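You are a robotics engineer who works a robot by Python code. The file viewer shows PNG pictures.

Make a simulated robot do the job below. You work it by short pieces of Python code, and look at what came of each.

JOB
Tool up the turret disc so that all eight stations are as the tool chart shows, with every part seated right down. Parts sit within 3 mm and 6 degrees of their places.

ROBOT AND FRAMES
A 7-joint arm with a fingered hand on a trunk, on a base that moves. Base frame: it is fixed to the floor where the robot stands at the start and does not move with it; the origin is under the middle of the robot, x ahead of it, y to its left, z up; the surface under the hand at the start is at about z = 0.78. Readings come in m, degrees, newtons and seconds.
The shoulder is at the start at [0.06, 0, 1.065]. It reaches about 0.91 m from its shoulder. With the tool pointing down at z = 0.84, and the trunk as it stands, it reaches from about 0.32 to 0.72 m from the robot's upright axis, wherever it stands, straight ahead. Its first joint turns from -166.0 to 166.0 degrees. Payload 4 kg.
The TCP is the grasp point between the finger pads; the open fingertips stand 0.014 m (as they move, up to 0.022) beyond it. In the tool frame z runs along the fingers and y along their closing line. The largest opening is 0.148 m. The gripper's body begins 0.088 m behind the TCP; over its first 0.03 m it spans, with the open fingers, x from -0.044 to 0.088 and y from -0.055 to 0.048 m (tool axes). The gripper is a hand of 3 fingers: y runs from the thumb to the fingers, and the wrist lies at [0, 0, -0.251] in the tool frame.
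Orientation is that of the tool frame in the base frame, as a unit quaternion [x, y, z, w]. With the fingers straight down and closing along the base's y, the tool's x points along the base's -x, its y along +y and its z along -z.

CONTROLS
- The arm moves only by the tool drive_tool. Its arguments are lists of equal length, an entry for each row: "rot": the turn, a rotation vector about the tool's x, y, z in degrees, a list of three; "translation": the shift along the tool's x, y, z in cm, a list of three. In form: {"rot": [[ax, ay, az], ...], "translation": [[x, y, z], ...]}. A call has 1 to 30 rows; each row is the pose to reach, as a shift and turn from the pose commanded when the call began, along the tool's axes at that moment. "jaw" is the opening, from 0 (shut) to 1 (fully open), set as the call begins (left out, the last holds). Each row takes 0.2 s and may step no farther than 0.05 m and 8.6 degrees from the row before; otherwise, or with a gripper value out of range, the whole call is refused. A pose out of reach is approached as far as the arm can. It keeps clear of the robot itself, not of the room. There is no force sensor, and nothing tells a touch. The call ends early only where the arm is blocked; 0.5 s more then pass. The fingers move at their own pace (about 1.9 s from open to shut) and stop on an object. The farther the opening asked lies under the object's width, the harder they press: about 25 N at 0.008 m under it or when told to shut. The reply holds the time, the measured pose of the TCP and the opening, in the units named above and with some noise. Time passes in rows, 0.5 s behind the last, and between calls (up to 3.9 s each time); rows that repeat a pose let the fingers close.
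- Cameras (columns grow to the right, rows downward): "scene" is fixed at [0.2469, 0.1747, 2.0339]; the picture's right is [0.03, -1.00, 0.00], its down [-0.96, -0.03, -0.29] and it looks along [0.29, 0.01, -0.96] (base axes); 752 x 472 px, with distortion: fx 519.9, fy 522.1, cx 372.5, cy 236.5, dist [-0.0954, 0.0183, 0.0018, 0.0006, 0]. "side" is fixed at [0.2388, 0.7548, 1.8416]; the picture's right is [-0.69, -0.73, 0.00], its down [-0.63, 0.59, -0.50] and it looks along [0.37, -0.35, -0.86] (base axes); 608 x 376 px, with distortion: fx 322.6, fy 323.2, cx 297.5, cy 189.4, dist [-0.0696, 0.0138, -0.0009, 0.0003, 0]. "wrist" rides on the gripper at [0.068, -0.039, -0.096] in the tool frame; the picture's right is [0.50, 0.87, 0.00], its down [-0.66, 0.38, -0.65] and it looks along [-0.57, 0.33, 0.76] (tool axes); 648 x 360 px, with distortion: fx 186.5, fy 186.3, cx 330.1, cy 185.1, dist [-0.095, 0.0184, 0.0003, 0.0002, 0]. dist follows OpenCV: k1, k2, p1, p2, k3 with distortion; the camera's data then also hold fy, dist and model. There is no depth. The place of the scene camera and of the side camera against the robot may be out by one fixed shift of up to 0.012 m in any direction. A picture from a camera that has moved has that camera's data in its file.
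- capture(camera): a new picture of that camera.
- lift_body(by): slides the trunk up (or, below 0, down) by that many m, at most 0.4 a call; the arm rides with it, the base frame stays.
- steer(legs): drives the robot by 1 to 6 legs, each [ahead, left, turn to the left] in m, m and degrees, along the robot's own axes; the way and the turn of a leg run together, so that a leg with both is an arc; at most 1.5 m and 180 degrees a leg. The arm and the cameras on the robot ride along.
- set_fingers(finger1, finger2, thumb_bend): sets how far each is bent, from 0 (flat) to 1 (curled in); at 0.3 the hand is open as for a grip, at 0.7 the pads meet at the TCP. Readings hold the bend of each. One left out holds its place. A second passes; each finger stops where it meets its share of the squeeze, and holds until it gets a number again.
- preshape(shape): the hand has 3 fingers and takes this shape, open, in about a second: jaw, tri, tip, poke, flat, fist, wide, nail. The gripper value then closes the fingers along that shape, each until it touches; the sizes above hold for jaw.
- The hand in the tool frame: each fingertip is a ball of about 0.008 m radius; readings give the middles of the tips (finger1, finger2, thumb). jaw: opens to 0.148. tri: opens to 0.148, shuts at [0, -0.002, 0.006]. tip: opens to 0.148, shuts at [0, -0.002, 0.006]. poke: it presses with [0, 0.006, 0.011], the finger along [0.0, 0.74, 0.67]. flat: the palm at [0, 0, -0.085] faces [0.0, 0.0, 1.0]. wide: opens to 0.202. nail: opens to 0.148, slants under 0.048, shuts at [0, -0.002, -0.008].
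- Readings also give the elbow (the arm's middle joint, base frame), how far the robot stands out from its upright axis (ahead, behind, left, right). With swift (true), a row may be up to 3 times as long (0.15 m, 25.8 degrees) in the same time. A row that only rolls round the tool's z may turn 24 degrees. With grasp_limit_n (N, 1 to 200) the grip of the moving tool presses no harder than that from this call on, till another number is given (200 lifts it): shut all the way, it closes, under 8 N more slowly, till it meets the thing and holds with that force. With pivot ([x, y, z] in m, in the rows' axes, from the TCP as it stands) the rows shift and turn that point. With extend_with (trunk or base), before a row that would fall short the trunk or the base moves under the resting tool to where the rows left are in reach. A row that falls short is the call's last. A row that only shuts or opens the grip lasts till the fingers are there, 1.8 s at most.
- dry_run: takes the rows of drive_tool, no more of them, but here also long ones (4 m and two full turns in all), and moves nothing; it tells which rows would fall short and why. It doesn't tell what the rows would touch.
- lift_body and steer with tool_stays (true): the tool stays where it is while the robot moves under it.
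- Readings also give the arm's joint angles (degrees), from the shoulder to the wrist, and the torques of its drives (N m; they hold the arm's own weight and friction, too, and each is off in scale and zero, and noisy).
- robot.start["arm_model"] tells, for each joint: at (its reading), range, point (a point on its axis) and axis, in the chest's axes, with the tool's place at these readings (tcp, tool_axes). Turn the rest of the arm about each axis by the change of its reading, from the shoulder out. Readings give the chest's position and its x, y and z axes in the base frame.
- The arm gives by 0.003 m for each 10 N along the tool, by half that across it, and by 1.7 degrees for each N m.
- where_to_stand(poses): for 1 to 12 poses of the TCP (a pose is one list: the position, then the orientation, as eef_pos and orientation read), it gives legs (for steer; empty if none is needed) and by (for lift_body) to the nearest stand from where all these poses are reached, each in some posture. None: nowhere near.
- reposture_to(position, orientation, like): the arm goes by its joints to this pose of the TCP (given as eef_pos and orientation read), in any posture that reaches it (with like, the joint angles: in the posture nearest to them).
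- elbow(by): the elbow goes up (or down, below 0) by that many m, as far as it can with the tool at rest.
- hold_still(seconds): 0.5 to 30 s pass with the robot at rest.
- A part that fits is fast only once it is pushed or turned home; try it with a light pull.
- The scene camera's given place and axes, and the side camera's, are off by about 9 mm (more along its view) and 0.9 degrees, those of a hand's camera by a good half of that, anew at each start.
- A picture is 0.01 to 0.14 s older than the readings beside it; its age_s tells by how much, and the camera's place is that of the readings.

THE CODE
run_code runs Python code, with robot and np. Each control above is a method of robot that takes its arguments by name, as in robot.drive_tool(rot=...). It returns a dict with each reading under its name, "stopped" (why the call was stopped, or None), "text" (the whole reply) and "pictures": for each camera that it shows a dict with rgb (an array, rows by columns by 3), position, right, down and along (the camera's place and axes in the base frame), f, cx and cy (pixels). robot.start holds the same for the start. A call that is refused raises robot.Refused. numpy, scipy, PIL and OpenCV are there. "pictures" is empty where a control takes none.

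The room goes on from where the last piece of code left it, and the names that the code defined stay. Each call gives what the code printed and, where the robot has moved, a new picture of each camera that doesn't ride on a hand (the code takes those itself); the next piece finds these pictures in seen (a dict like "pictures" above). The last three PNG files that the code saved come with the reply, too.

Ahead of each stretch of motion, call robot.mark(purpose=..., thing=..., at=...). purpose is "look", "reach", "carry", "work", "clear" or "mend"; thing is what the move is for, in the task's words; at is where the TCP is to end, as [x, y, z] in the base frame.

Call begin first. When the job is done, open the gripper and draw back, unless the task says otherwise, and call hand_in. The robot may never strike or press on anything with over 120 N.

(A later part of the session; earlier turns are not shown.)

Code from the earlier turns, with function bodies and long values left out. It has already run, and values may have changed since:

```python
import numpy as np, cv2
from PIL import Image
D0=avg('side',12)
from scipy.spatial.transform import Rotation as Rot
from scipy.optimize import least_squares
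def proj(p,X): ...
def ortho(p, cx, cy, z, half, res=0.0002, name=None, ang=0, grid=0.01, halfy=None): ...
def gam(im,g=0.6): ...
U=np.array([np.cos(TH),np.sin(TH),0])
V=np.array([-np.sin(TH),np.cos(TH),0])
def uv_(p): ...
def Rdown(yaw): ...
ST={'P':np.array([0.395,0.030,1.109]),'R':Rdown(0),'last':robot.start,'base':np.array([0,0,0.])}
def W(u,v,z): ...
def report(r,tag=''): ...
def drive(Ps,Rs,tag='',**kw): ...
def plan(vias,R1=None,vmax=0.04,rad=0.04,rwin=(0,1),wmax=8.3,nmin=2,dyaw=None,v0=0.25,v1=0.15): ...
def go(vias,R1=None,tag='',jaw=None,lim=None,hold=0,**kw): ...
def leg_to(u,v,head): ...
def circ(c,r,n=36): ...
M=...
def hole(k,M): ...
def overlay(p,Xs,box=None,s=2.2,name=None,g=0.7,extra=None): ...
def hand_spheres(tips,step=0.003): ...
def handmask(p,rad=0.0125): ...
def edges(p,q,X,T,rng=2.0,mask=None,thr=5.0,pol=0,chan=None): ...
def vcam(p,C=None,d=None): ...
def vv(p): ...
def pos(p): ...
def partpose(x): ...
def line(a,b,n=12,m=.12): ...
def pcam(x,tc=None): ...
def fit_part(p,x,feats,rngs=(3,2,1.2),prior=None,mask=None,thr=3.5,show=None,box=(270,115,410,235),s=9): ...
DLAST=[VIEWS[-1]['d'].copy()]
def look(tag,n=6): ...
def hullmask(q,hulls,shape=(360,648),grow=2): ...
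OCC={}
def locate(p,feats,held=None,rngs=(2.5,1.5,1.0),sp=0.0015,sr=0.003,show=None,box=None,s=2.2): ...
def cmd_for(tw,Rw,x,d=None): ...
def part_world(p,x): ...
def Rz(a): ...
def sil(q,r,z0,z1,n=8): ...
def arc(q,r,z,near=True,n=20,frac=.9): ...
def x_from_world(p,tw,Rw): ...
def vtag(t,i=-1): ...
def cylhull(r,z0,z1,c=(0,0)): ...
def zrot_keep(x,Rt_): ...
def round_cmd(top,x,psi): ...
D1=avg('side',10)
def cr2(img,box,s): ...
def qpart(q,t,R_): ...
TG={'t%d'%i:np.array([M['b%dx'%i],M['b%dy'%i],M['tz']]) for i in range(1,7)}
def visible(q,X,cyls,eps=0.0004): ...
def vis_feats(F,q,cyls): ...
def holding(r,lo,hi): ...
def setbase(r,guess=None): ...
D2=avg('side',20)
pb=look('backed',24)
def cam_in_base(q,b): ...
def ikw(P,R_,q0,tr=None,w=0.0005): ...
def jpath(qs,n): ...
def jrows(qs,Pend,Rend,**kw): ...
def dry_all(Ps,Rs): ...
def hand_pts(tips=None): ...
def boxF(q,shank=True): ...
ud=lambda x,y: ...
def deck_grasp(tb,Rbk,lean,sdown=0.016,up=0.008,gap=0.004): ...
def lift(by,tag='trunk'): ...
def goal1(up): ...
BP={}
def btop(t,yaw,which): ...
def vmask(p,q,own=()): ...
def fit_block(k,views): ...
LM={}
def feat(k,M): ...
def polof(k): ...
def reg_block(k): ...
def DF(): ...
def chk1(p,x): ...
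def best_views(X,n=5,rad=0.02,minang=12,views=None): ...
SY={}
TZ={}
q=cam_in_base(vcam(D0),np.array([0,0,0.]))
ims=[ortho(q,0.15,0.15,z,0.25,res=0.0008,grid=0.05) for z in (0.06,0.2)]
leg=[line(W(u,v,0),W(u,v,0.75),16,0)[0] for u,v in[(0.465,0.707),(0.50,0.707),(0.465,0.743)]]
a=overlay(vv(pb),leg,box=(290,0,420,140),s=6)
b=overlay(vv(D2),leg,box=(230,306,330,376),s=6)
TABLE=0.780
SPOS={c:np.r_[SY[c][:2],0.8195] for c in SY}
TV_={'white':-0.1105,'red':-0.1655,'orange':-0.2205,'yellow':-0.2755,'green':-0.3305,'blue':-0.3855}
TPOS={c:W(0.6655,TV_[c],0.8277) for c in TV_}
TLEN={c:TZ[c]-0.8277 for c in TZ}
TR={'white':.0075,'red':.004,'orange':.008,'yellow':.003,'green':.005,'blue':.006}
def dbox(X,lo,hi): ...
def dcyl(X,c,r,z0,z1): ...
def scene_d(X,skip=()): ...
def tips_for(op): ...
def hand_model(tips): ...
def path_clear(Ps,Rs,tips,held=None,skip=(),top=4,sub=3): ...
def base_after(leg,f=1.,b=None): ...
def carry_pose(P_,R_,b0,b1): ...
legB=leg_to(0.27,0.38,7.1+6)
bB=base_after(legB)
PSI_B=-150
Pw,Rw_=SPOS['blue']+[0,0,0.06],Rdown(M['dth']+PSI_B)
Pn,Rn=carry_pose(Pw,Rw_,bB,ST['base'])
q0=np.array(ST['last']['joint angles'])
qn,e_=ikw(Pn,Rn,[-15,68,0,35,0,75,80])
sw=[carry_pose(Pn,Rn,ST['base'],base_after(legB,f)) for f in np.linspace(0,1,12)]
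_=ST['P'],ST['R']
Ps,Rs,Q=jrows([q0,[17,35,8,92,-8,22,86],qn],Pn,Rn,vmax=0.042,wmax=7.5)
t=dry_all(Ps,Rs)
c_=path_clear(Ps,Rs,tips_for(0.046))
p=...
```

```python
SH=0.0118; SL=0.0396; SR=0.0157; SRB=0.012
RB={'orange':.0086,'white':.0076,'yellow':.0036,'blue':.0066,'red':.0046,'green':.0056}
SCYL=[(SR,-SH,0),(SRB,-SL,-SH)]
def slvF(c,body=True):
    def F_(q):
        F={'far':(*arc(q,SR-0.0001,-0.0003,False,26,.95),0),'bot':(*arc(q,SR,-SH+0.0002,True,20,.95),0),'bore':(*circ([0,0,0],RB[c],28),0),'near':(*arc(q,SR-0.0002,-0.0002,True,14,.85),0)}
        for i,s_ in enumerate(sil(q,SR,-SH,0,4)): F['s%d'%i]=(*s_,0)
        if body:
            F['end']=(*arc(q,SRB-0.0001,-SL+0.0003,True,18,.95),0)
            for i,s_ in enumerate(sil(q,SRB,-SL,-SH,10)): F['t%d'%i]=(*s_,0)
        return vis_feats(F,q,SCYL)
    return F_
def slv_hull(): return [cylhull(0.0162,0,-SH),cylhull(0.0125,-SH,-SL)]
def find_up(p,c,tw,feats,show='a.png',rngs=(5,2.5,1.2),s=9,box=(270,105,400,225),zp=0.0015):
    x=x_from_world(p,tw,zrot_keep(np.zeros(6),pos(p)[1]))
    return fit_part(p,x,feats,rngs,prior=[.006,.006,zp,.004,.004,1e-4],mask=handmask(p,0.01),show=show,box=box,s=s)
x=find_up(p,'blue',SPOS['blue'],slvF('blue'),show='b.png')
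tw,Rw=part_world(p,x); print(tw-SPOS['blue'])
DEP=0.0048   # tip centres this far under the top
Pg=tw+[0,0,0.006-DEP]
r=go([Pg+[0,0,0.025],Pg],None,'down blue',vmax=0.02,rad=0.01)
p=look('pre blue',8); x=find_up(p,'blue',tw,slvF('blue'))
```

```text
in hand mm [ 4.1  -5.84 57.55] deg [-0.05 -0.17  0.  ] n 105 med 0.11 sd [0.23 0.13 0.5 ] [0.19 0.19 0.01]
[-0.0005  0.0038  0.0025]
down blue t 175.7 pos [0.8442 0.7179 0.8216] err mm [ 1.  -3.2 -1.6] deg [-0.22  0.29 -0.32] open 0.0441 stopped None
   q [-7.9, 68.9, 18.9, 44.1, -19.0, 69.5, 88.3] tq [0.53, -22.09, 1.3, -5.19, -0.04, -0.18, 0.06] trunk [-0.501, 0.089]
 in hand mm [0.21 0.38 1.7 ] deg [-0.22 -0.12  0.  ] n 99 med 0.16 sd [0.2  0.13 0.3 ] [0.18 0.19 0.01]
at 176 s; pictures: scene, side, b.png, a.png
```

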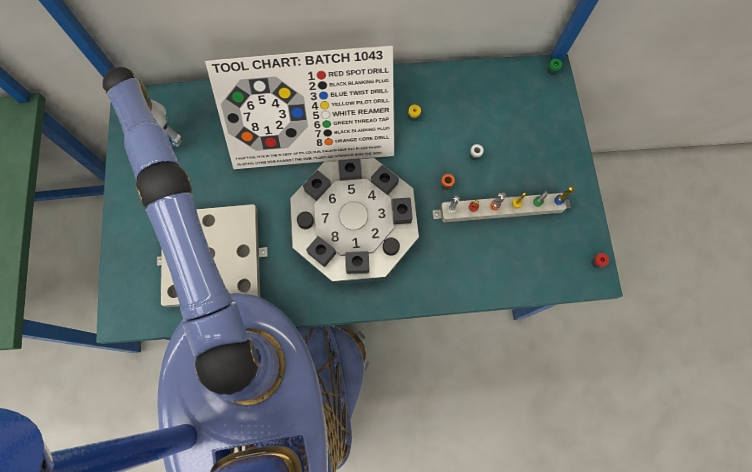

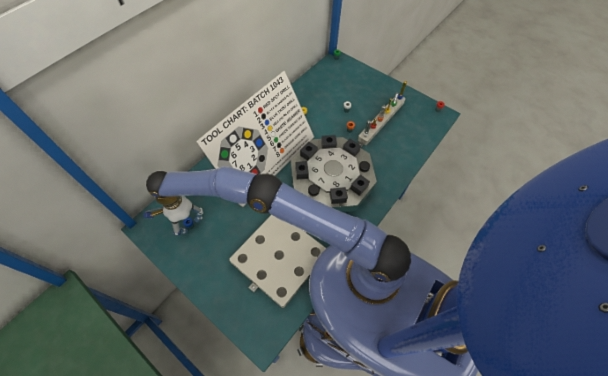

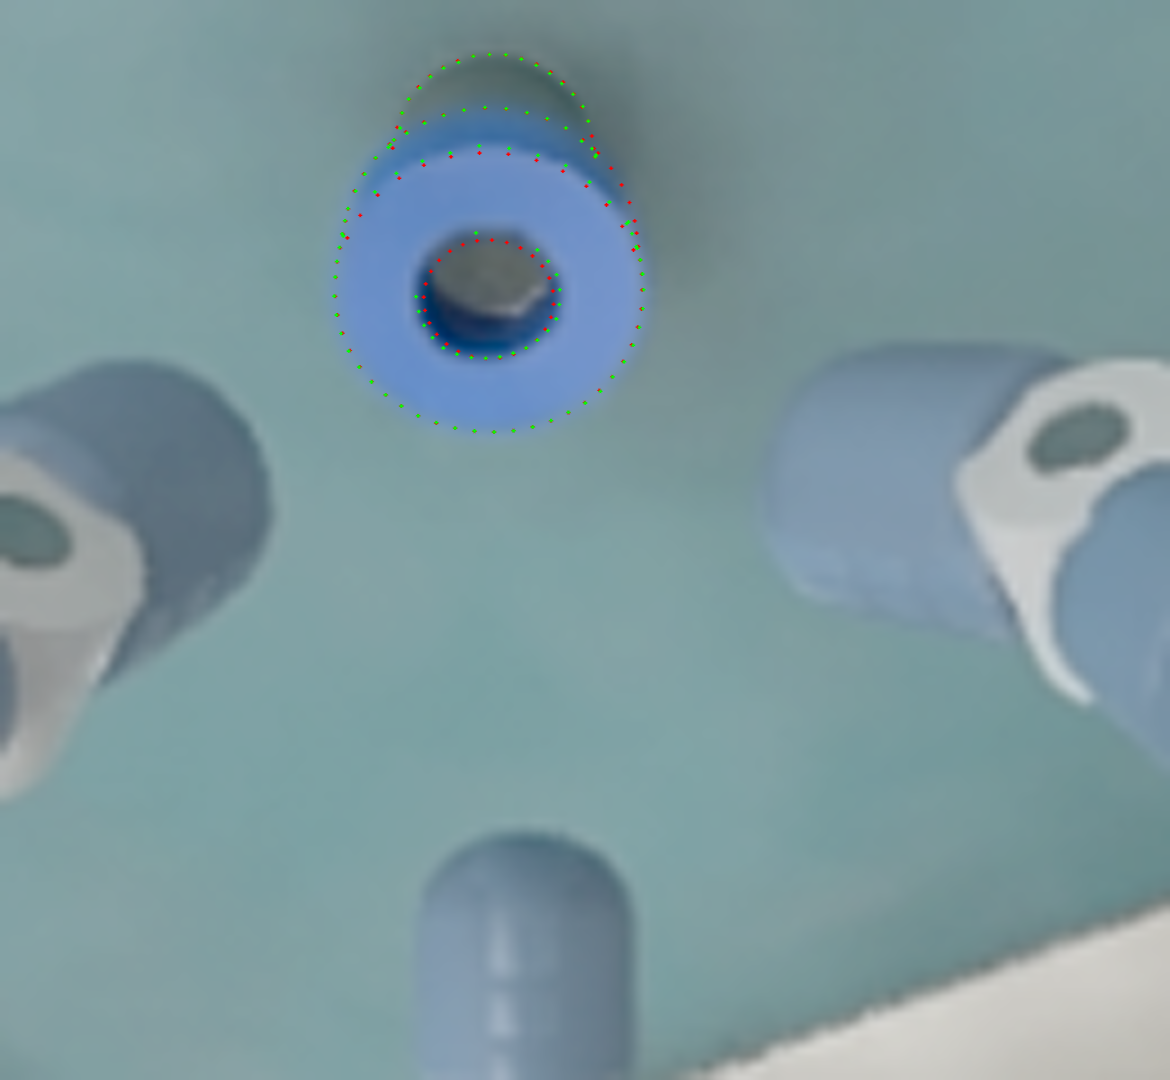

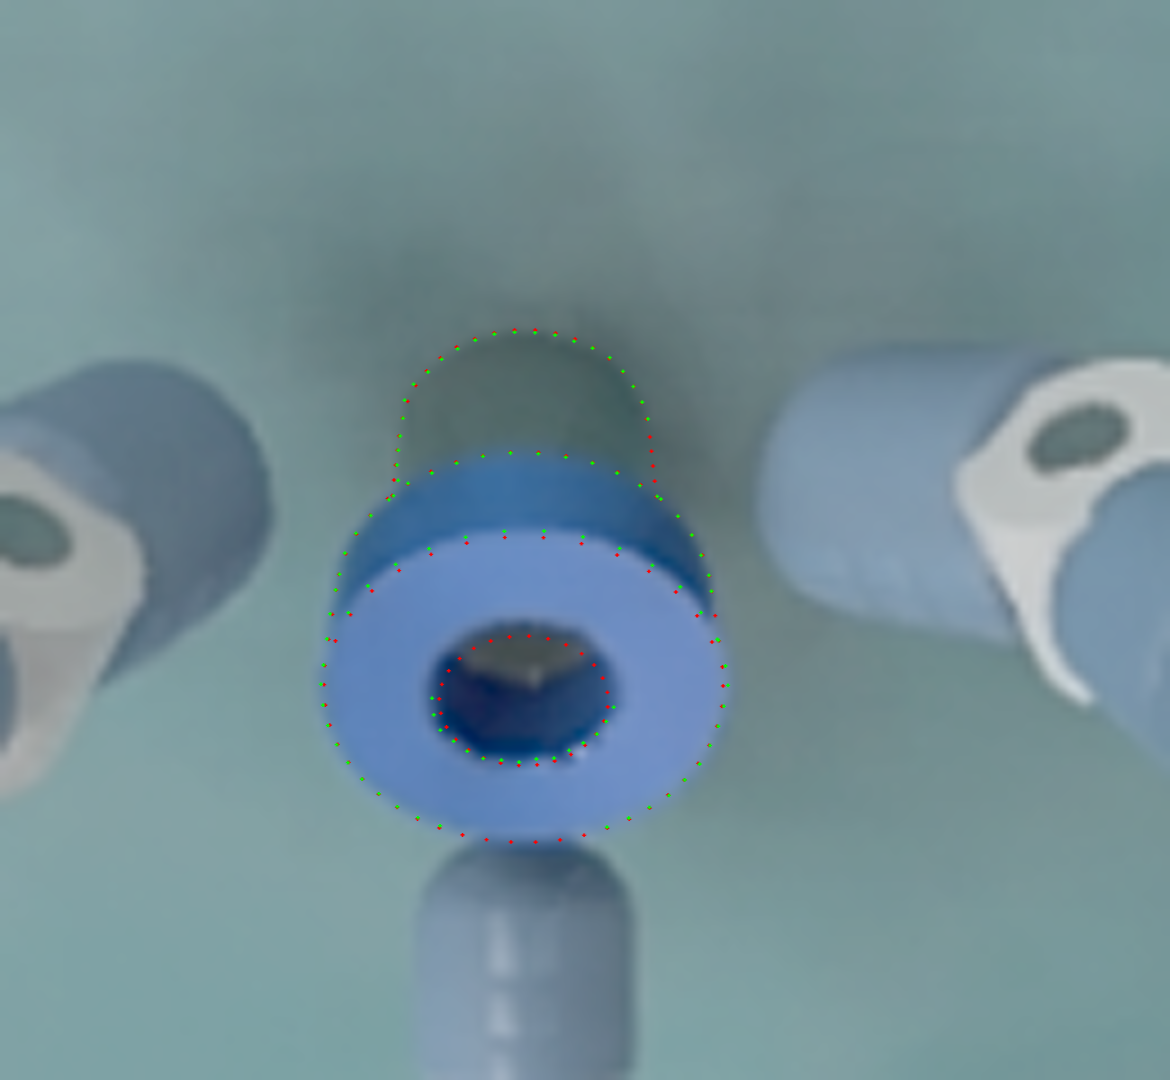

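```python
def fit_param(views,y0,featf,sig,rngs=(2.5,1.5,1),thr=3.5,show=None,half=35,s=10,dfree=0.0004):
    """featf(q,y)->dict of world features; each view after the first may shift a little"""
    y0=np.array(y0,float); n=len(y0); z=np.r_[y0,np.zeros(3*(len(views)-1))]; z0=z.copy(); sg=np.r_[sig,[dfree]*(3*(len(views)-1))]
    def cam(i,z):
        q=vcam(views[i]); 
        if i: q['position']=q['position']+z[n+3*(i-1):n+3*i]
        return q
    for rng in rngs:
        E=[]
        for i,p in enumerate(views):
            q=cam(i,z); mk=handmask(p,0.01) if p['cam']=='wrist' else None; e={}
            for k,f in featf(q,z[:n]).items():
                m=np.where(f[3])[0] if len(f)>3 else np.arange(len(f[0]))
                if not len(m): continue
                I,Q,N=edges(p,q,f[0][m],f[1][m],rng,mk,thr=thr,pol=f[2])
                if len(I): e[k]=(m[I],Q,N)
            E.append(e)
        def res(z):
            r=[]; res.k={}
            for i,e in enumerate(E):
                q=cam(i,z); F=featf(q,z[:n])
                for k,(I,Q,N) in e.items(): a=((proj(q,F[k][0][I])-Q)*N).sum(1); r.append(a); res.k[(i,k)]=(len(a),round(float(np.median(a)),2))
            r=np.concatenate(r)/.3; res.r=r*.3; return np.r_[np.sign(r)*np.sqrt(np.log1p(r**2))*.7,(z-z0)/sg]
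        s_=least_squares(res,z,x_scale=sg); z=s_.x; res(z)
    sd=np.sqrt(np.diag(np.linalg.inv(s_.jac.T@s_.jac)))
    print(' y',np.round(z*1000,2),'\n sd',np.round(sd*1000,2),'med %.2f'%np.median(abs(res.r))); print(' ',res.k)
    if show:
        ims=[]
        for i,p in enumerate(views):
            q=cam(i,z); q['rgb']=p['rgb']; F=featf(q,z[:n]); Xs=[f[0][f[3]] if len(f)>3 else f[0] for f in F.values()]; c=proj(q,np.vstack(Xs)).mean(0); x0=int(np.clip(c[0]-half,0,648-2*half)); y0_=int(np.clip(c[1]-half,0,360-2*half))
            ims.append(overlay(q,Xs,box=(x0,y0_,x0+2*half,y0_+2*half),s=s,g=.6))
        Image.fromarray(np.hstack(ims)).save(show)
    return z[:n]
def slvP(q,y):
    t=y[:3]; r,h,L,rb,rs=y[3:]; qq=qpart(q,t,Rot.identity()); cy=[(r,-h,0),(rs,-L,-h)]
    F={'far':(*arc(qq,r,0,False,26,.95),0),'bot':(*arc(qq,r,-h,True,20,.95),0),'bore':(*circ([0,0,0],rb,28),0),'near':(*arc(qq,r,0,True,14,.85),0),'end':(*arc(qq,rs,-L,True,18,.95),0)}
    for i,s_ in enumerate(sil(qq,r,-h,0,4)): F['s%d'%i]=(*s_,0)
    for i,s_ in enumerate(sil(qq,rs,-L,-h,10)): F['t%d'%i]=(*s_,0)
    return {k:(f[0]+t,f[1],f[2],visible(qq,f[0],cy)) for k,f in F.items()}
tw,_=part_world(p,x)
y=fit_param([vtag('pre blue'),vtag('hover blue')],[*tw,0.0157,0.0115,0.0394,0.0072,0.012],slvP,[.003,.003,.003,.0005,.001,.0005,.001,.0002],show='a.png')
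print(y[:3]-tw)
```

```text
y [843.17 720.06 819.5   16.01  10.56  38.86   7.5   11.93   0.41  -0.29   0.13] 
 sd [0.26 0.57 0.77 0.11 0.22 0.37 0.08 0.13 0.11 0.21 0.35] med 0.09
  {(0, 'far'): (20, -0.09), (0, 'bot'): (20, 0.02), (0, 'bore'): (27, -0.02), (0, 'near'): (14, 0.02), (0, 'end'): (18, 0.07), (0, 's0'): (4, -0.05), (0, 's1'): (3, 0.17), (0, 't0'): (5, -0.0), (1, 'far'): (26, -0.03), (1, 'bot'): (17, 0.06), (1, 'bore'): (28, -0.0), (1, 'near'): (13, -0.06), (1, 'end'): (17, 0.02), (1, 's0'): (4, -0.08), (1, 's1'): (4, 0.2), (1, 't0'): (1, 0.18), (1, 't1'): (1, 0.06)}
[-0.0004 -0.0009 -0.002 ]
at 176 s; pictures: a.png
```

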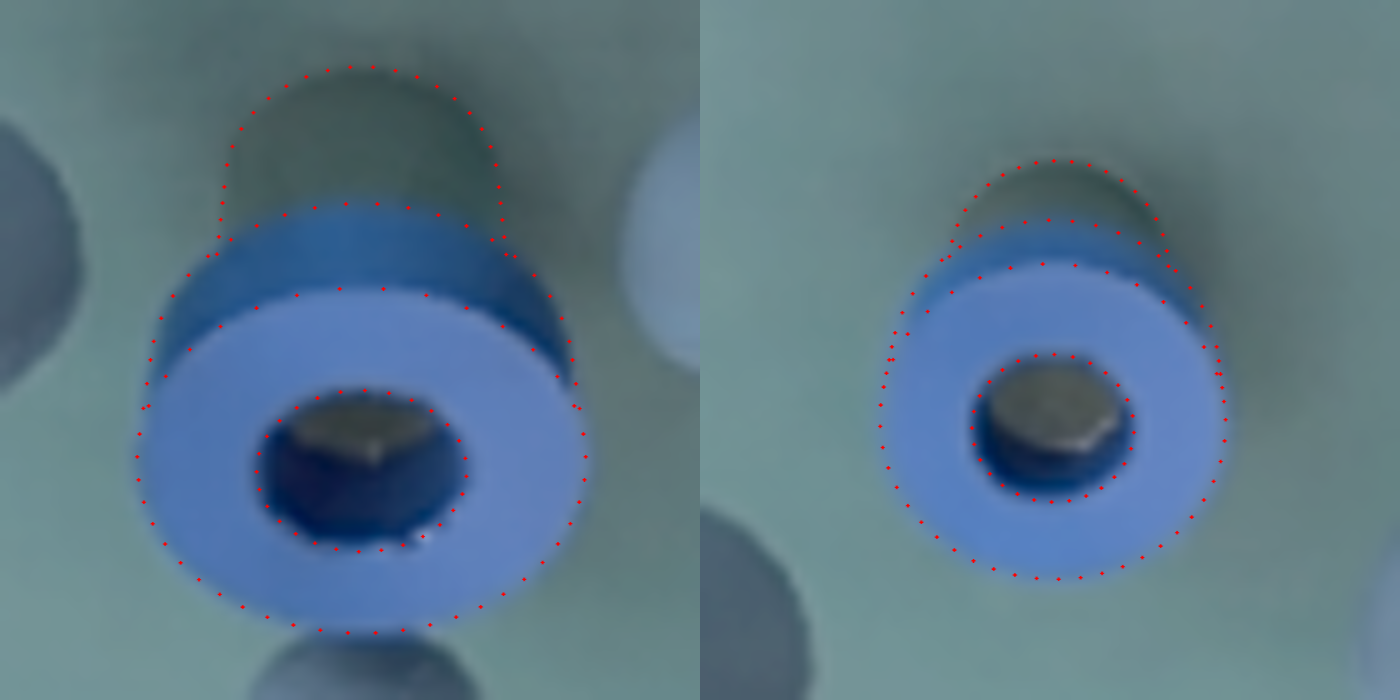

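```python
SH=0.0107; SL=0.039; SR=0.016; SRB=0.01195; RB={'orange':.0095,'white':.0085,'yellow':.0045,'blue':.0075,'red':.0055,'green':.0065}
SCYL=[(SR,-SH,0),(SRB,-SL,-SH)]
def slvF(c,body=True,zmin=None):
    def F_(q):
        F={'far':(*arc(q,SR,0,False,26,.95),0),'bot':(*arc(q,SR,-SH,True,20,.95),0),'bore':(*circ([0,0,0],RB[c],28),0),'near':(*arc(q,SR,0,True,14,.85),0)}
        for i,s_ in enumerate(sil(q,SR,-SH,0,4)): F['s%d'%i]=(*s_,0)
        if body:
            if zmin is None: F['end']=(*arc(q,SRB,-SL,True,18,.95),0)
            for i,s_ in enumerate(sil(q,SRB,zmin or -SL,-SH,10)): F['t%d'%i]=(*s_,0)
        return vis_feats(F,q,SCYL)
    return F_
def slv_hull(): return [cylhull(0.0165,0,-SH),cylhull(0.0125,-SH,-SL)]
DEP=0.0046
x=find_up(p,'blue',y[:3],slvF('blue'),show=None,rngs=(2,1))
def close_on(x,zt,op,tag):
    dv=x[:3]-[0,0,zt]; dv=dv*(np.abs(dv)>[0.0007,0.0007,0.0005])
    Pn=ST['P']+ST['R'].apply(dv); n=3 if dv.any() else 1
    r=drive([Pn]*n,[ST['R']]*n,tag,jaw=op/0.148); print('  ',np.round(np.array(r['fingertips'])*1000,1).tolist()); return r,x-np.r_[dv,0,0,0]
r,x=close_on(x,0.006-DEP,0.0262,'grip blue')
RPR=[.002,.002,.001,.06,.06,1e-4]
p=look('held blue',6); x=fit_part(p,x,slvF('blue'),(2.5,1.5,1),prior=RPR,mask=handmask(p,0.01),show='a.png',box=(270,105,400,225))
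```

```text
in hand mm [-0.71  0.89  3.68] deg [-0.11 -0.07 -0.  ] n 111 med 0.10 sd [0.18 0.11 0.29] [0.16 0.17 0.01]
grip blue t 176.8 pos [0.8437 0.7178 0.8175] err mm [ 0.5 -2.2 -3.4] deg [-0.22  0.29 -0.32] open 0.0303 stopped None
   q [-7.8, 69.0, 18.9, 44.4, -19.0, 69.1, 88.2] tq [0.41, -22.06, 1.26, -5.82, -0.05, -0.1, 0.03] trunk [-0.501, 0.089]
   [[18.5, 10.3, 4.7], [-18.4, 9.7, 4.4], [-0.3, -22.0, 5.4]]
 in hand mm [ 0.1  -0.81 -0.06] deg [-1.56 -0.16 -0.  ] n 65 med 0.10 sd [0.24 0.14 0.36] [0.27 0.29 0.01]
at 177 s; pictures: scene, side, a.png
```

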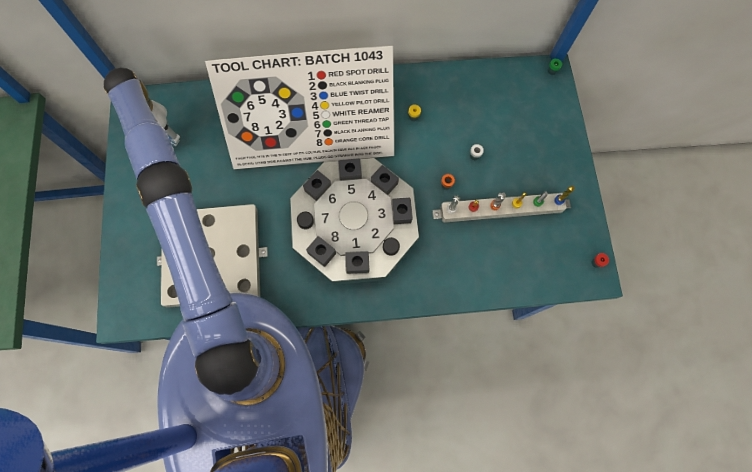

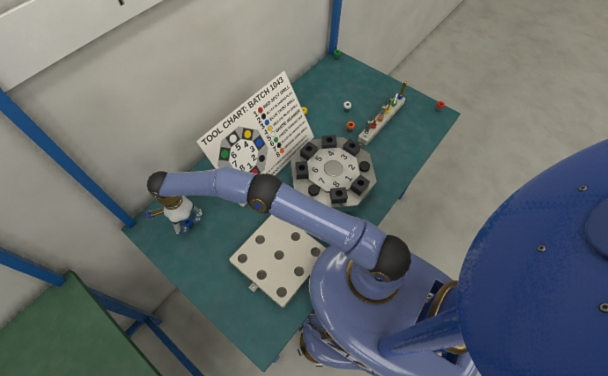

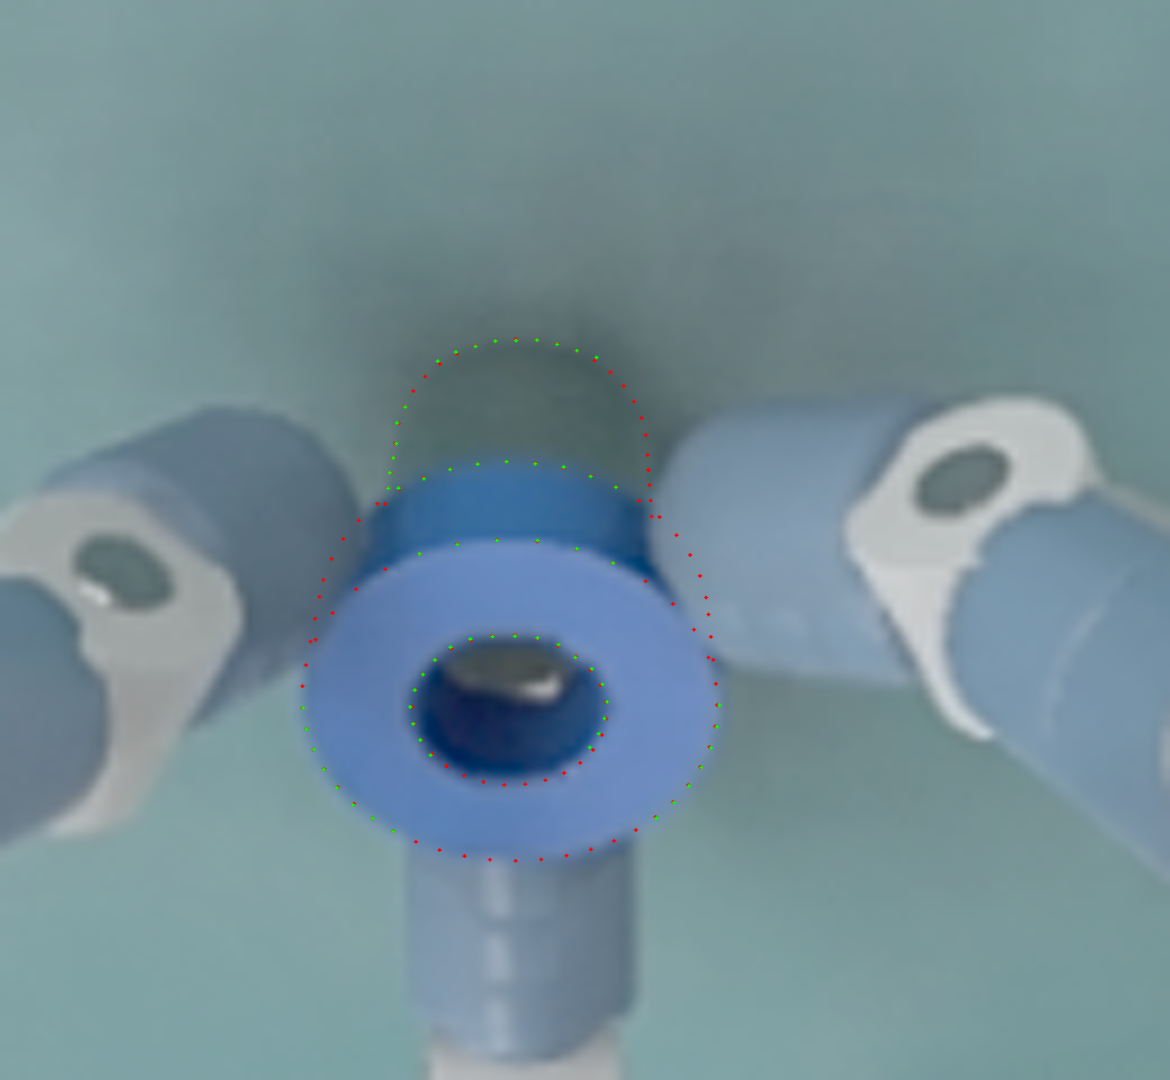

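```python
def mouth(k): return BP[k][0].copy()
def held_pts(x,hull):
    t_,R_=partpose(x); return np.vstack([t_+R_.apply(h) for h in hull])
def need_pts(n,lo):
    if n<lo: raise RuntimeError('part not seen')
robot.mark(purpose='carry',thing='blue sleeve for station 3',at=(mouth(3)+[0,0,SH+0.003]).tolist())
P0=ST['P'].copy()
r=go([P0+[0,0,0.04]],None,'lift blue',vmax=0.02,v0=.3,v1=.5); holding(r,0.0275,0.034); print(np.round(np.array(r['fingertips'])*1000,1).tolist())
p=look('lifted blue',6); x=fit_part(p,x,slvF('blue'),(2.5,1.5,1),prior=RPR,mask=handmask(p,0.01),show='a.png',box=(270,105,400,225))
DLAST[0]=np.array([0.0005,-0.002,-0.001,0,0,0])
Pc,Rc=round_cmd(mouth(3)+[0,0,SL+0.009],x,PSI_B)
Ps,Rs=plan([ST['P']+[-0.02,-0.02,0.05],W(0.76,0.42,0.95),[Pc[0],Pc[1],0.95],Pc],Rc,vmax=0.038,rad=[0.05,0.15,0.025],rwin=(.1,.9))
print(len(Ps),dry_all(Ps,Rs)); path_clear(Ps,Rs,r['fingertips'],held_pts(x,slv_hull()),skip=('sblue',))
```

```text
lift blue t 177.8 pos [0.8441 0.7168 0.8583] err mm [ 0.9 -3.2 -2.6] deg [-0.18  0.18 -0.32] open 0.0297 stopped None
   q [-7.8, 65.4, 18.9, 44.3, -18.1, 72.6, 87.9] tq [0.49, -21.35, 1.09, -6.19, 0.0, -0.02, 0.04] trunk [-0.501, 0.089]
[[17.2, 10.8, 4.8], [-18.4, 9.7, 4.4], [-0.6, -20.9, 5.3]]
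 in hand mm [-0.07 -0.36  0.04] deg [-1.63 -0.26  0.  ] n 72 med 0.08 sd [0.22 0.14 0.33] [0.22 0.24 0.01]
22 every row is in reach
  clear mm [('B3', np.float64(10.0), 'row 21', 'part'), ('hub', np.float64(29.1), 'row 21', 'part'), ('B6', np.float64(32.1), 'row 14', 'part'), ('B4', np.float64(41.3), 'row 18', 'part')]
at 178 s; pictures: scene, side, a.png
```

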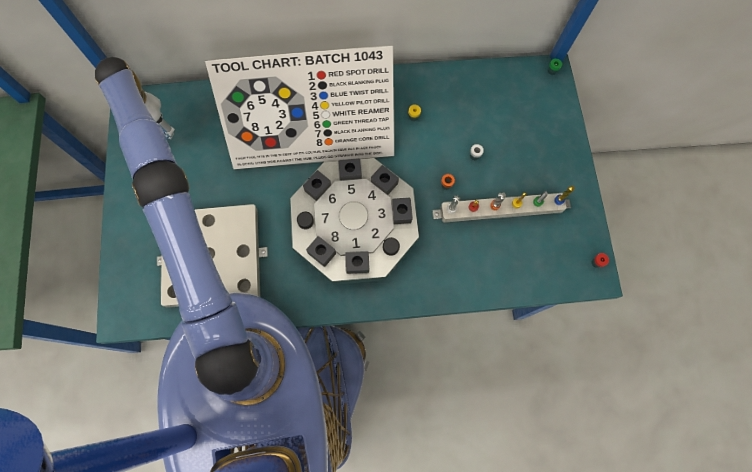

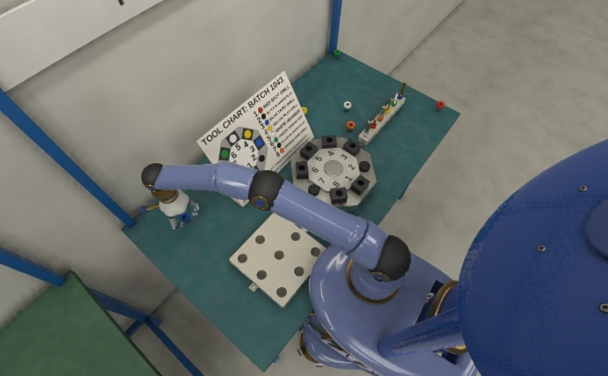

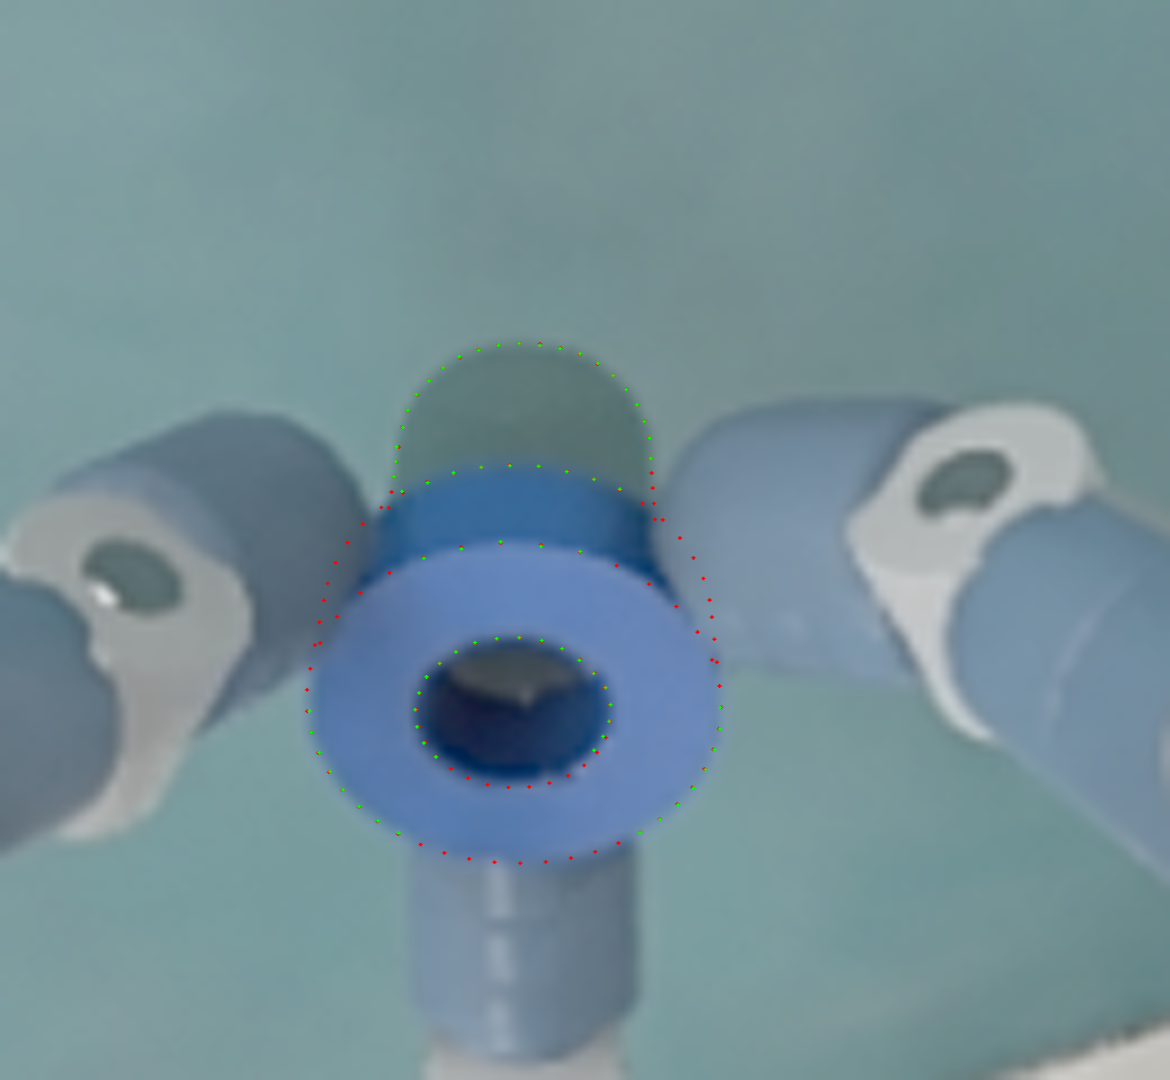

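```python
def local_bore(p,k,held):
    """the target block's own edges in this picture: shift of its bore against the model"""
    q=vcam(p); m=handmask(p,0.0105)|held; t0,yaw=BP[k]; y=np.zeros(2)
    for rng in (1.5,1):
        E=[(w,edges(p,q,*btop(t0+np.r_[y,0],yaw,w),rng,m,thr=4,pol=1 if w=='bore' else 0)) for w in('bore','rect')]
        res=lambda y:np.concatenate([((proj(q,btop(t0+np.r_[y,0],yaw,w)[0][I])-Q)*N).sum(1) for w,(I,Q,N) in E if len(I)]+[y/0.002*0.3])
        s_=least_squares(res,y,loss='cauchy',f_scale=.3,x_scale=.001); y=s_.x
    print(' local block shift',np.round(y*1000,2),[len(e[1][0]) for e in E],'med %.2f'%np.median(abs(s_.fun))); return np.r_[y,0]
def chk(p,x,feats,hull,k,mth,L,prior=None,wide=False,nmin=30,box=(270,95,400,215),extra=()):
    x=fit_part(p,x,feats,(2.5,1.5,1),prior=prior or RPR,mask=handmask(p,0.01))
    hm=hullmask(pcam(x),hull,grow=1)
    locate(p,DF()+list(extra),held=hm,rngs=(5,3,1.5,1) if wide else (2.5,1.5,1),sp=0.003,sr=0.005); p['occ']=dict(OCC); p['x']=x.copy()
    tw,Rw=part_world(p,x); e=tw+Rw.apply([0,0,-L])-mth
    print(' tip-hole',np.round(e*1000,2),'lean deg',np.round(np.degrees(Rw.apply([0,0,1.])[:2]),2))
    q=pcam(x); Xs=[tw+Rw.apply(f[0]) for f in feats(q).values()]
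    overlay(vv(p),[LM['k%d'%k][0],LM['k%dr'%k][0]],box=box,s=9,name='a.png',g=.5,extra=proj(vv(p),np.vstack(Xs)))
    return x,e,hm
r=drive(Ps,Rs,'over 3'); holding(r,0.0275,0.034)
p=look('over 3s',10); x,e,hm=chk(p,x,slvF('blue'),slv_hull(),3,mouth(3),SL,wide=True); local_bore(p,3,hm)
overlay(vv(p),[feat(k,M)[0] for k in DF()],s=2.2,name='b.png');
```

```text
over 3 t 182.8 pos [0.6459 0.0989 0.9285] err mm [-1.7 -1.9  0.6] deg [-0.37  0.32 -0.32] open 0.0299 stopped None
   q [63.5, 32.4, 12.7, 92.4, -7.9, 57.6, 17.9] tq [0.07, -15.6, 0.23, -5.12, -0.15, -0.08, 0.08] trunk [-0.501, 0.089]
 in hand mm [ 1.   -0.45  2.53] deg [-0.76 -0.39 -0.  ] n 68 med 0.13 sd [0.26 0.19 0.44] [0.25 0.26 0.01]
 hand off mm [-2.47 -1.97  1.13] deg [-0.56  0.21 -0.45] n 183 med 0.12 sd [0.14 0.14 0.17] [0.14 0.09 0.02]
 tip-hole [-2.77  0.83  8.64] lean deg [ 0.83 -0.06]
 local block shift [0.24 0.  ] [17, 16] med 0.19
at 183 s; pictures: scene, side, a.png, b.png
```

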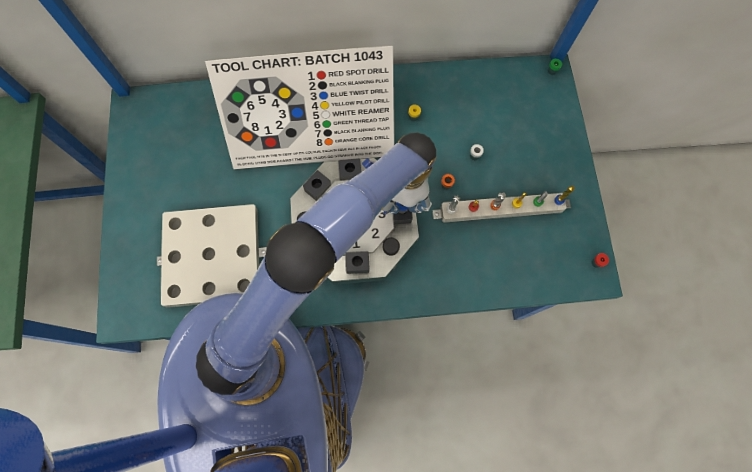

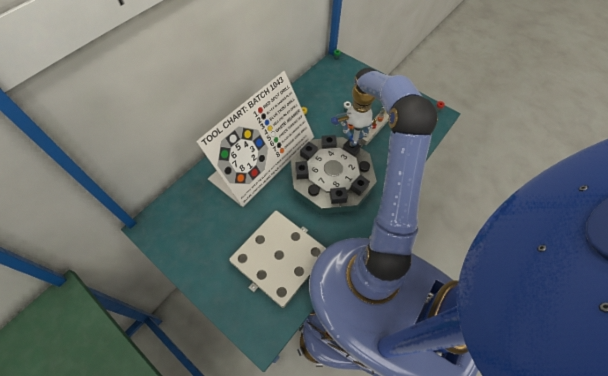

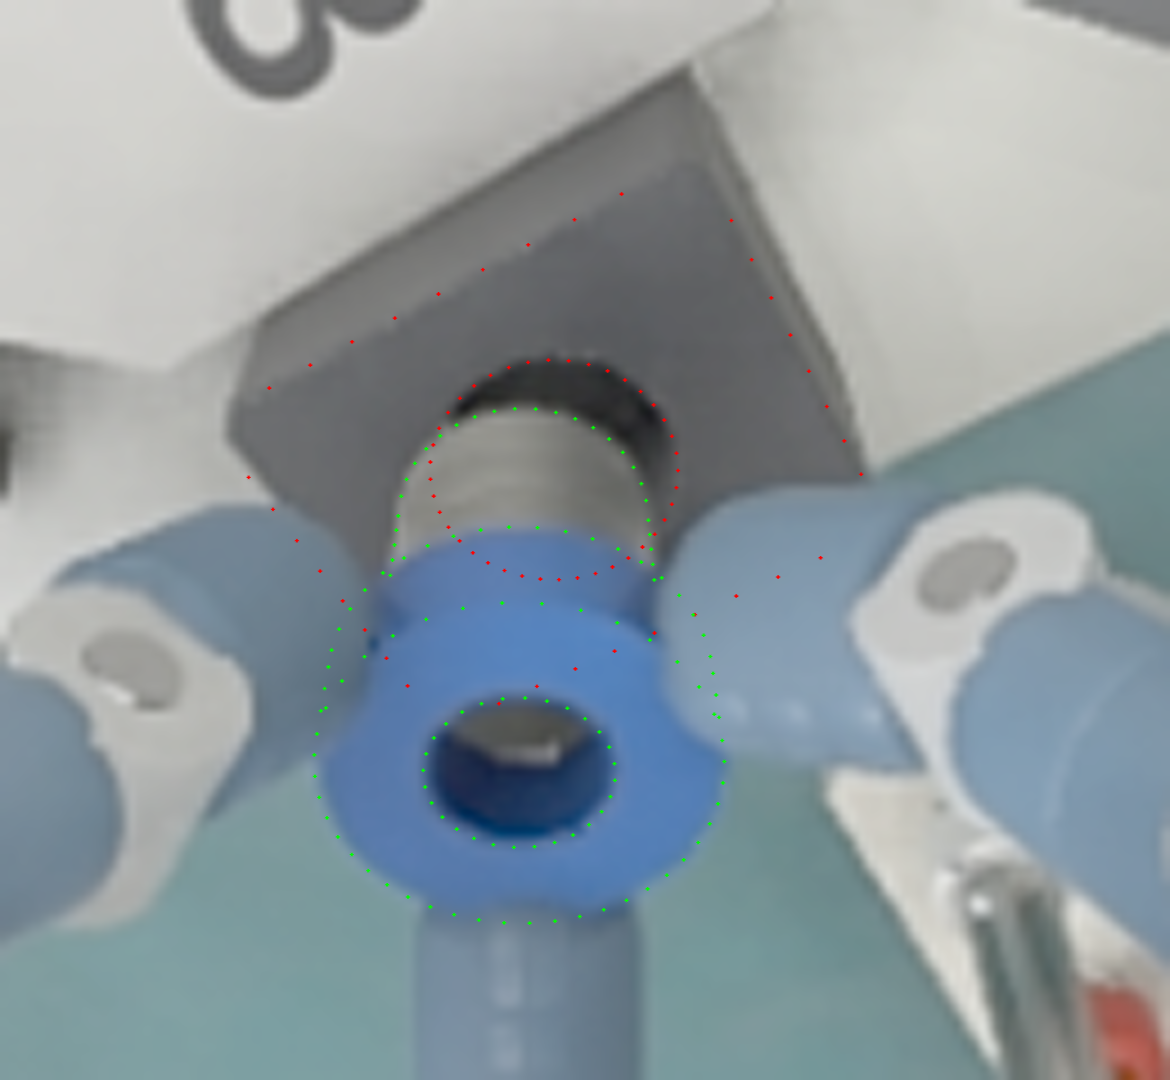

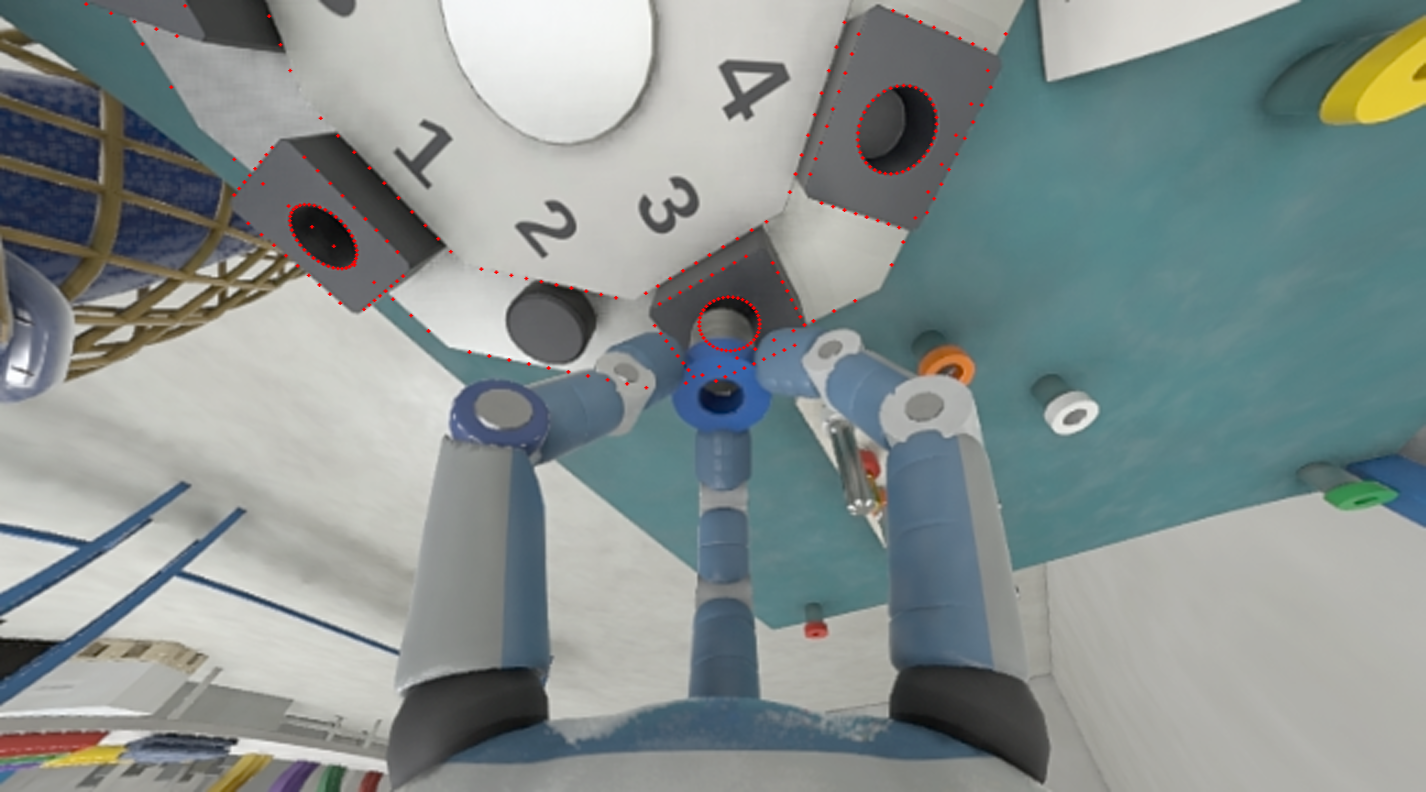

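```python
for z0 in (0.0025,0.005):
    xx=x.copy(); xx[2]=z0; xx[:2]+=(z0-x[2])*np.array([-0.74,0.41])
    xx=fit_part(p,xx,slvF('blue'),(2.5,1.5,1,1),prior=[.004,.004,.006,.06,.06,1e-4],mask=handmask(p,0.0095),show='a.png',box=(285,125,375,205),s=14)
print(np.round(np.array(r['fingertips'])*1000,1).tolist(),r['bend'])
Image.fromarray(np.hstack([cr2(vtag('lifted blue')['rgb'],(285,125,375,215),8),cr2(p['rgb'],(285,125,375,215),8)])).save('b.png')
```

```text
in hand mm [ 0.49 -0.    3.66] deg [-0.51 -0.35 -0.  ] n 82 med 0.12 sd [0.24 0.14 0.37] [0.25 0.25 0.01]
 in hand mm [0.47 0.01 3.69] deg [-0.51 -0.34 -0.  ] n 82 med 0.12 sd [0.24 0.14 0.37] [0.25 0.25 0.01]
[[17.2, 10.8, 4.8], [-16.3, 11.0, 4.1], [-0.6, -20.9, 5.3]] [0.63, 0.64, 0.62]
at 183 s; pictures: a.png, b.png
```

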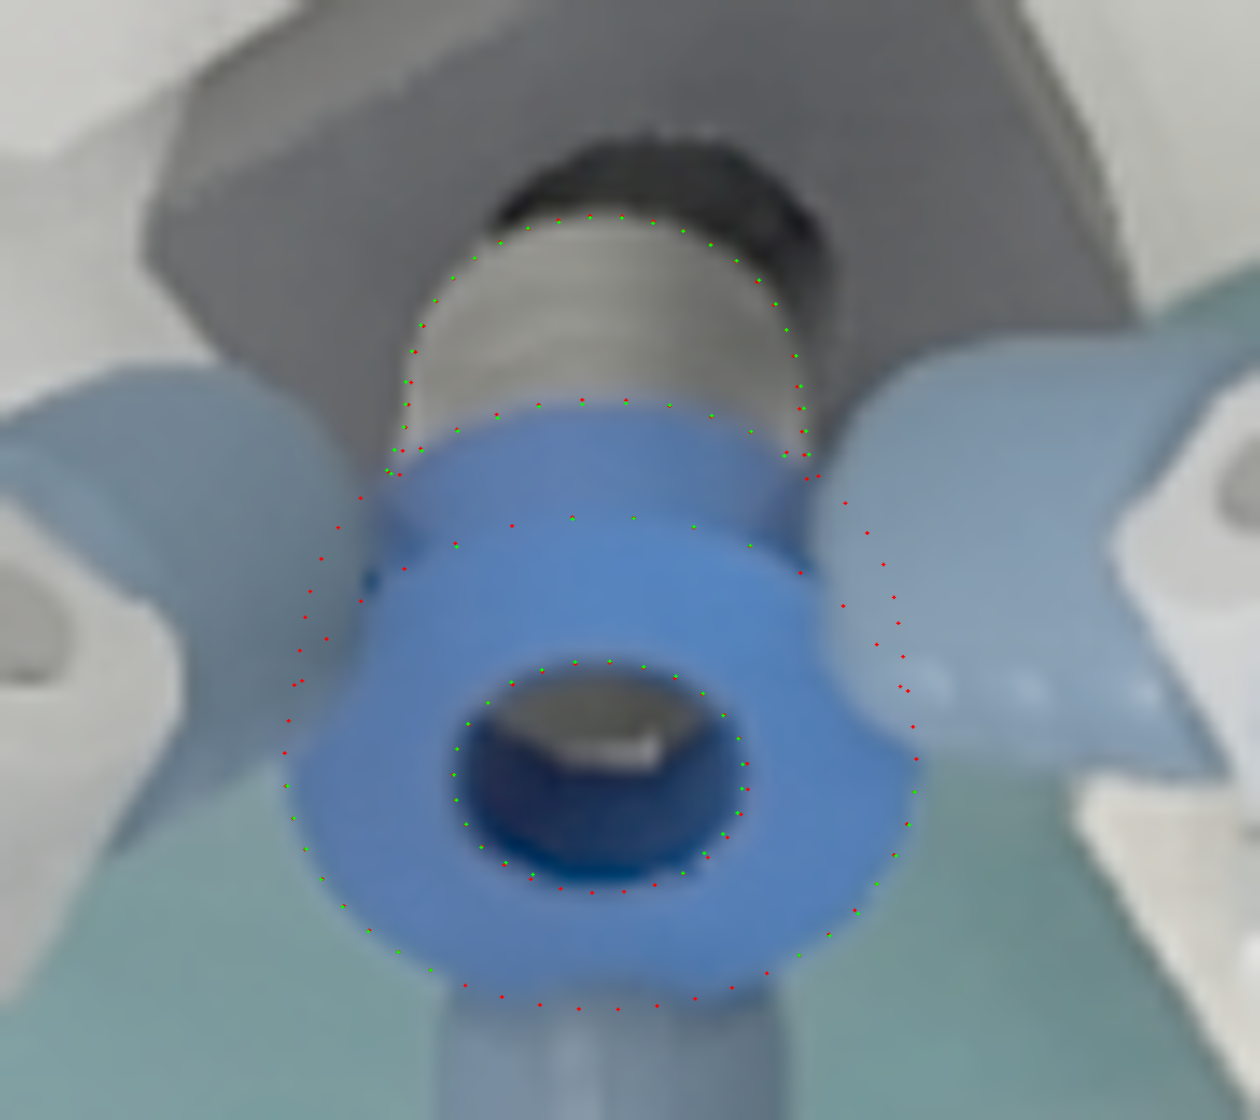

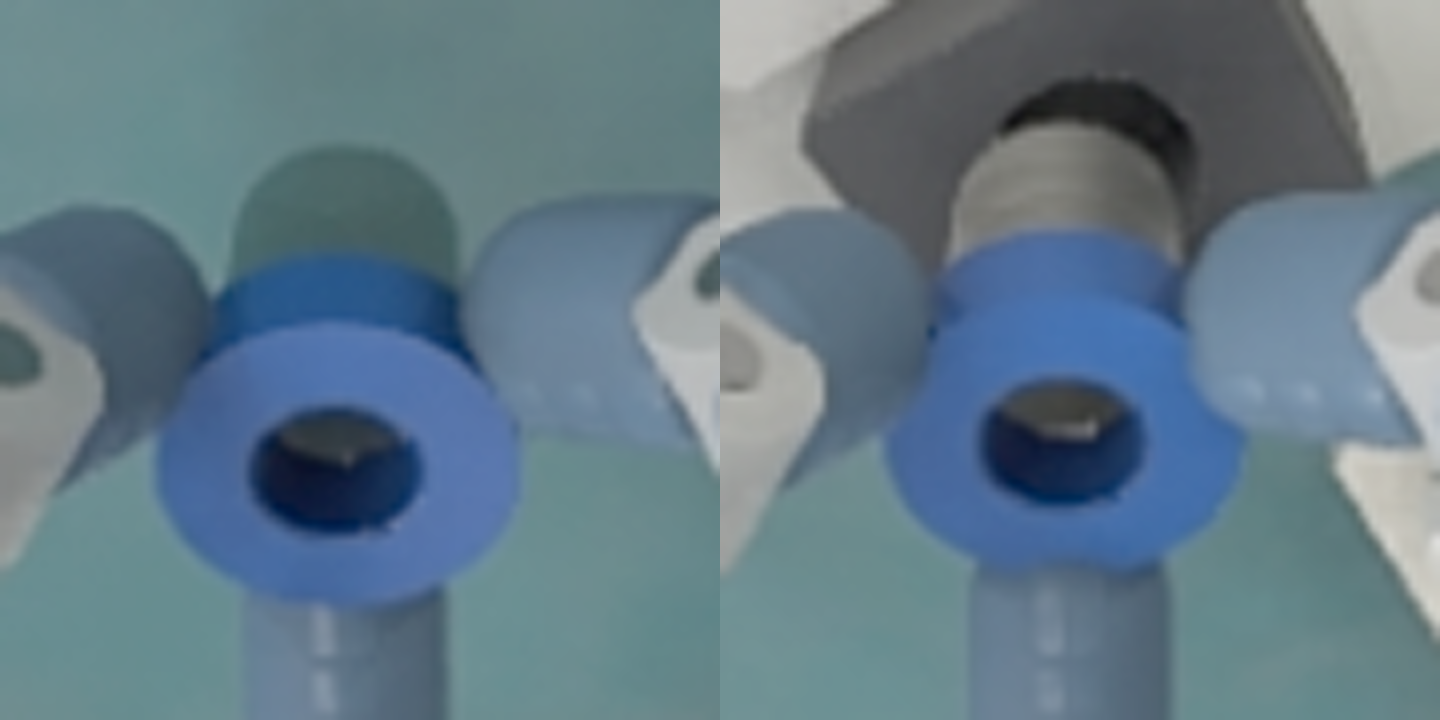

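```python
x=xx; tw,Rw=part_world(p,x); print((tw+Rw.apply([0,0,-SL])-mouth(3))*1000)
mt=mouth(3)+[0.0002,0,0]
Pa,Ra=cmd_for(mt+[0,0,SL+0.004],zrot_keep(x,pos(p)[1]),x); Pb=Pa-[0,0,0.011]
r=drive([Pa+[0,0,0.001],Pa,Pa+(Pb-Pa)*.45,Pb],[Ra]*4,'enter 3'); print(np.round(np.array(r['fingertips'])*1000,1).tolist())
RPR=[.004,.004,.005,.06,.06,1e-4]
p=look('enter 3s',8); x,e,hm=chk(p,x,slvF('blue',zmin=-0.03),slv_hull(),3,mouth(3),SL)
```

```text
[-3.0176  0.3185  7.4766]
enter 3 t 184.7 pos [0.6502 0.0995 0.9142] err mm [ 0.1 -1.2  0.8] deg [-0.01  0.32 -0.32] open 0.0296 stopped None
   q [63.5, 33.7, 12.6, 93.3, -7.6, 54.8, 17.7] tq [-0.3, -15.79, 0.93, -5.7, 0.11, -0.05, 0.07] trunk [-0.501, 0.089]
[[17.2, 10.8, 4.8], [-17.2, 9.7, 5.7], [-0.6, -20.9, 5.3]]
 in hand mm [0.46 0.04 3.88] deg [-0.81 -1.93 -0.  ] n 52 med 0.09 sd [0.33 0.18 0.48] [0.84 0.79 0.01]
 hand off mm [-1.43 -2.39  1.17] deg [-0.52  0.3  -0.46] n 168 med 0.13 sd [0.13 0.11 0.18] [0.13 0.08 0.02]
 tip-hole [ 0.43 -1.23 -7.15] lean deg [1.19 1.15]
at 185 s; pictures: scene, side, a.png
```

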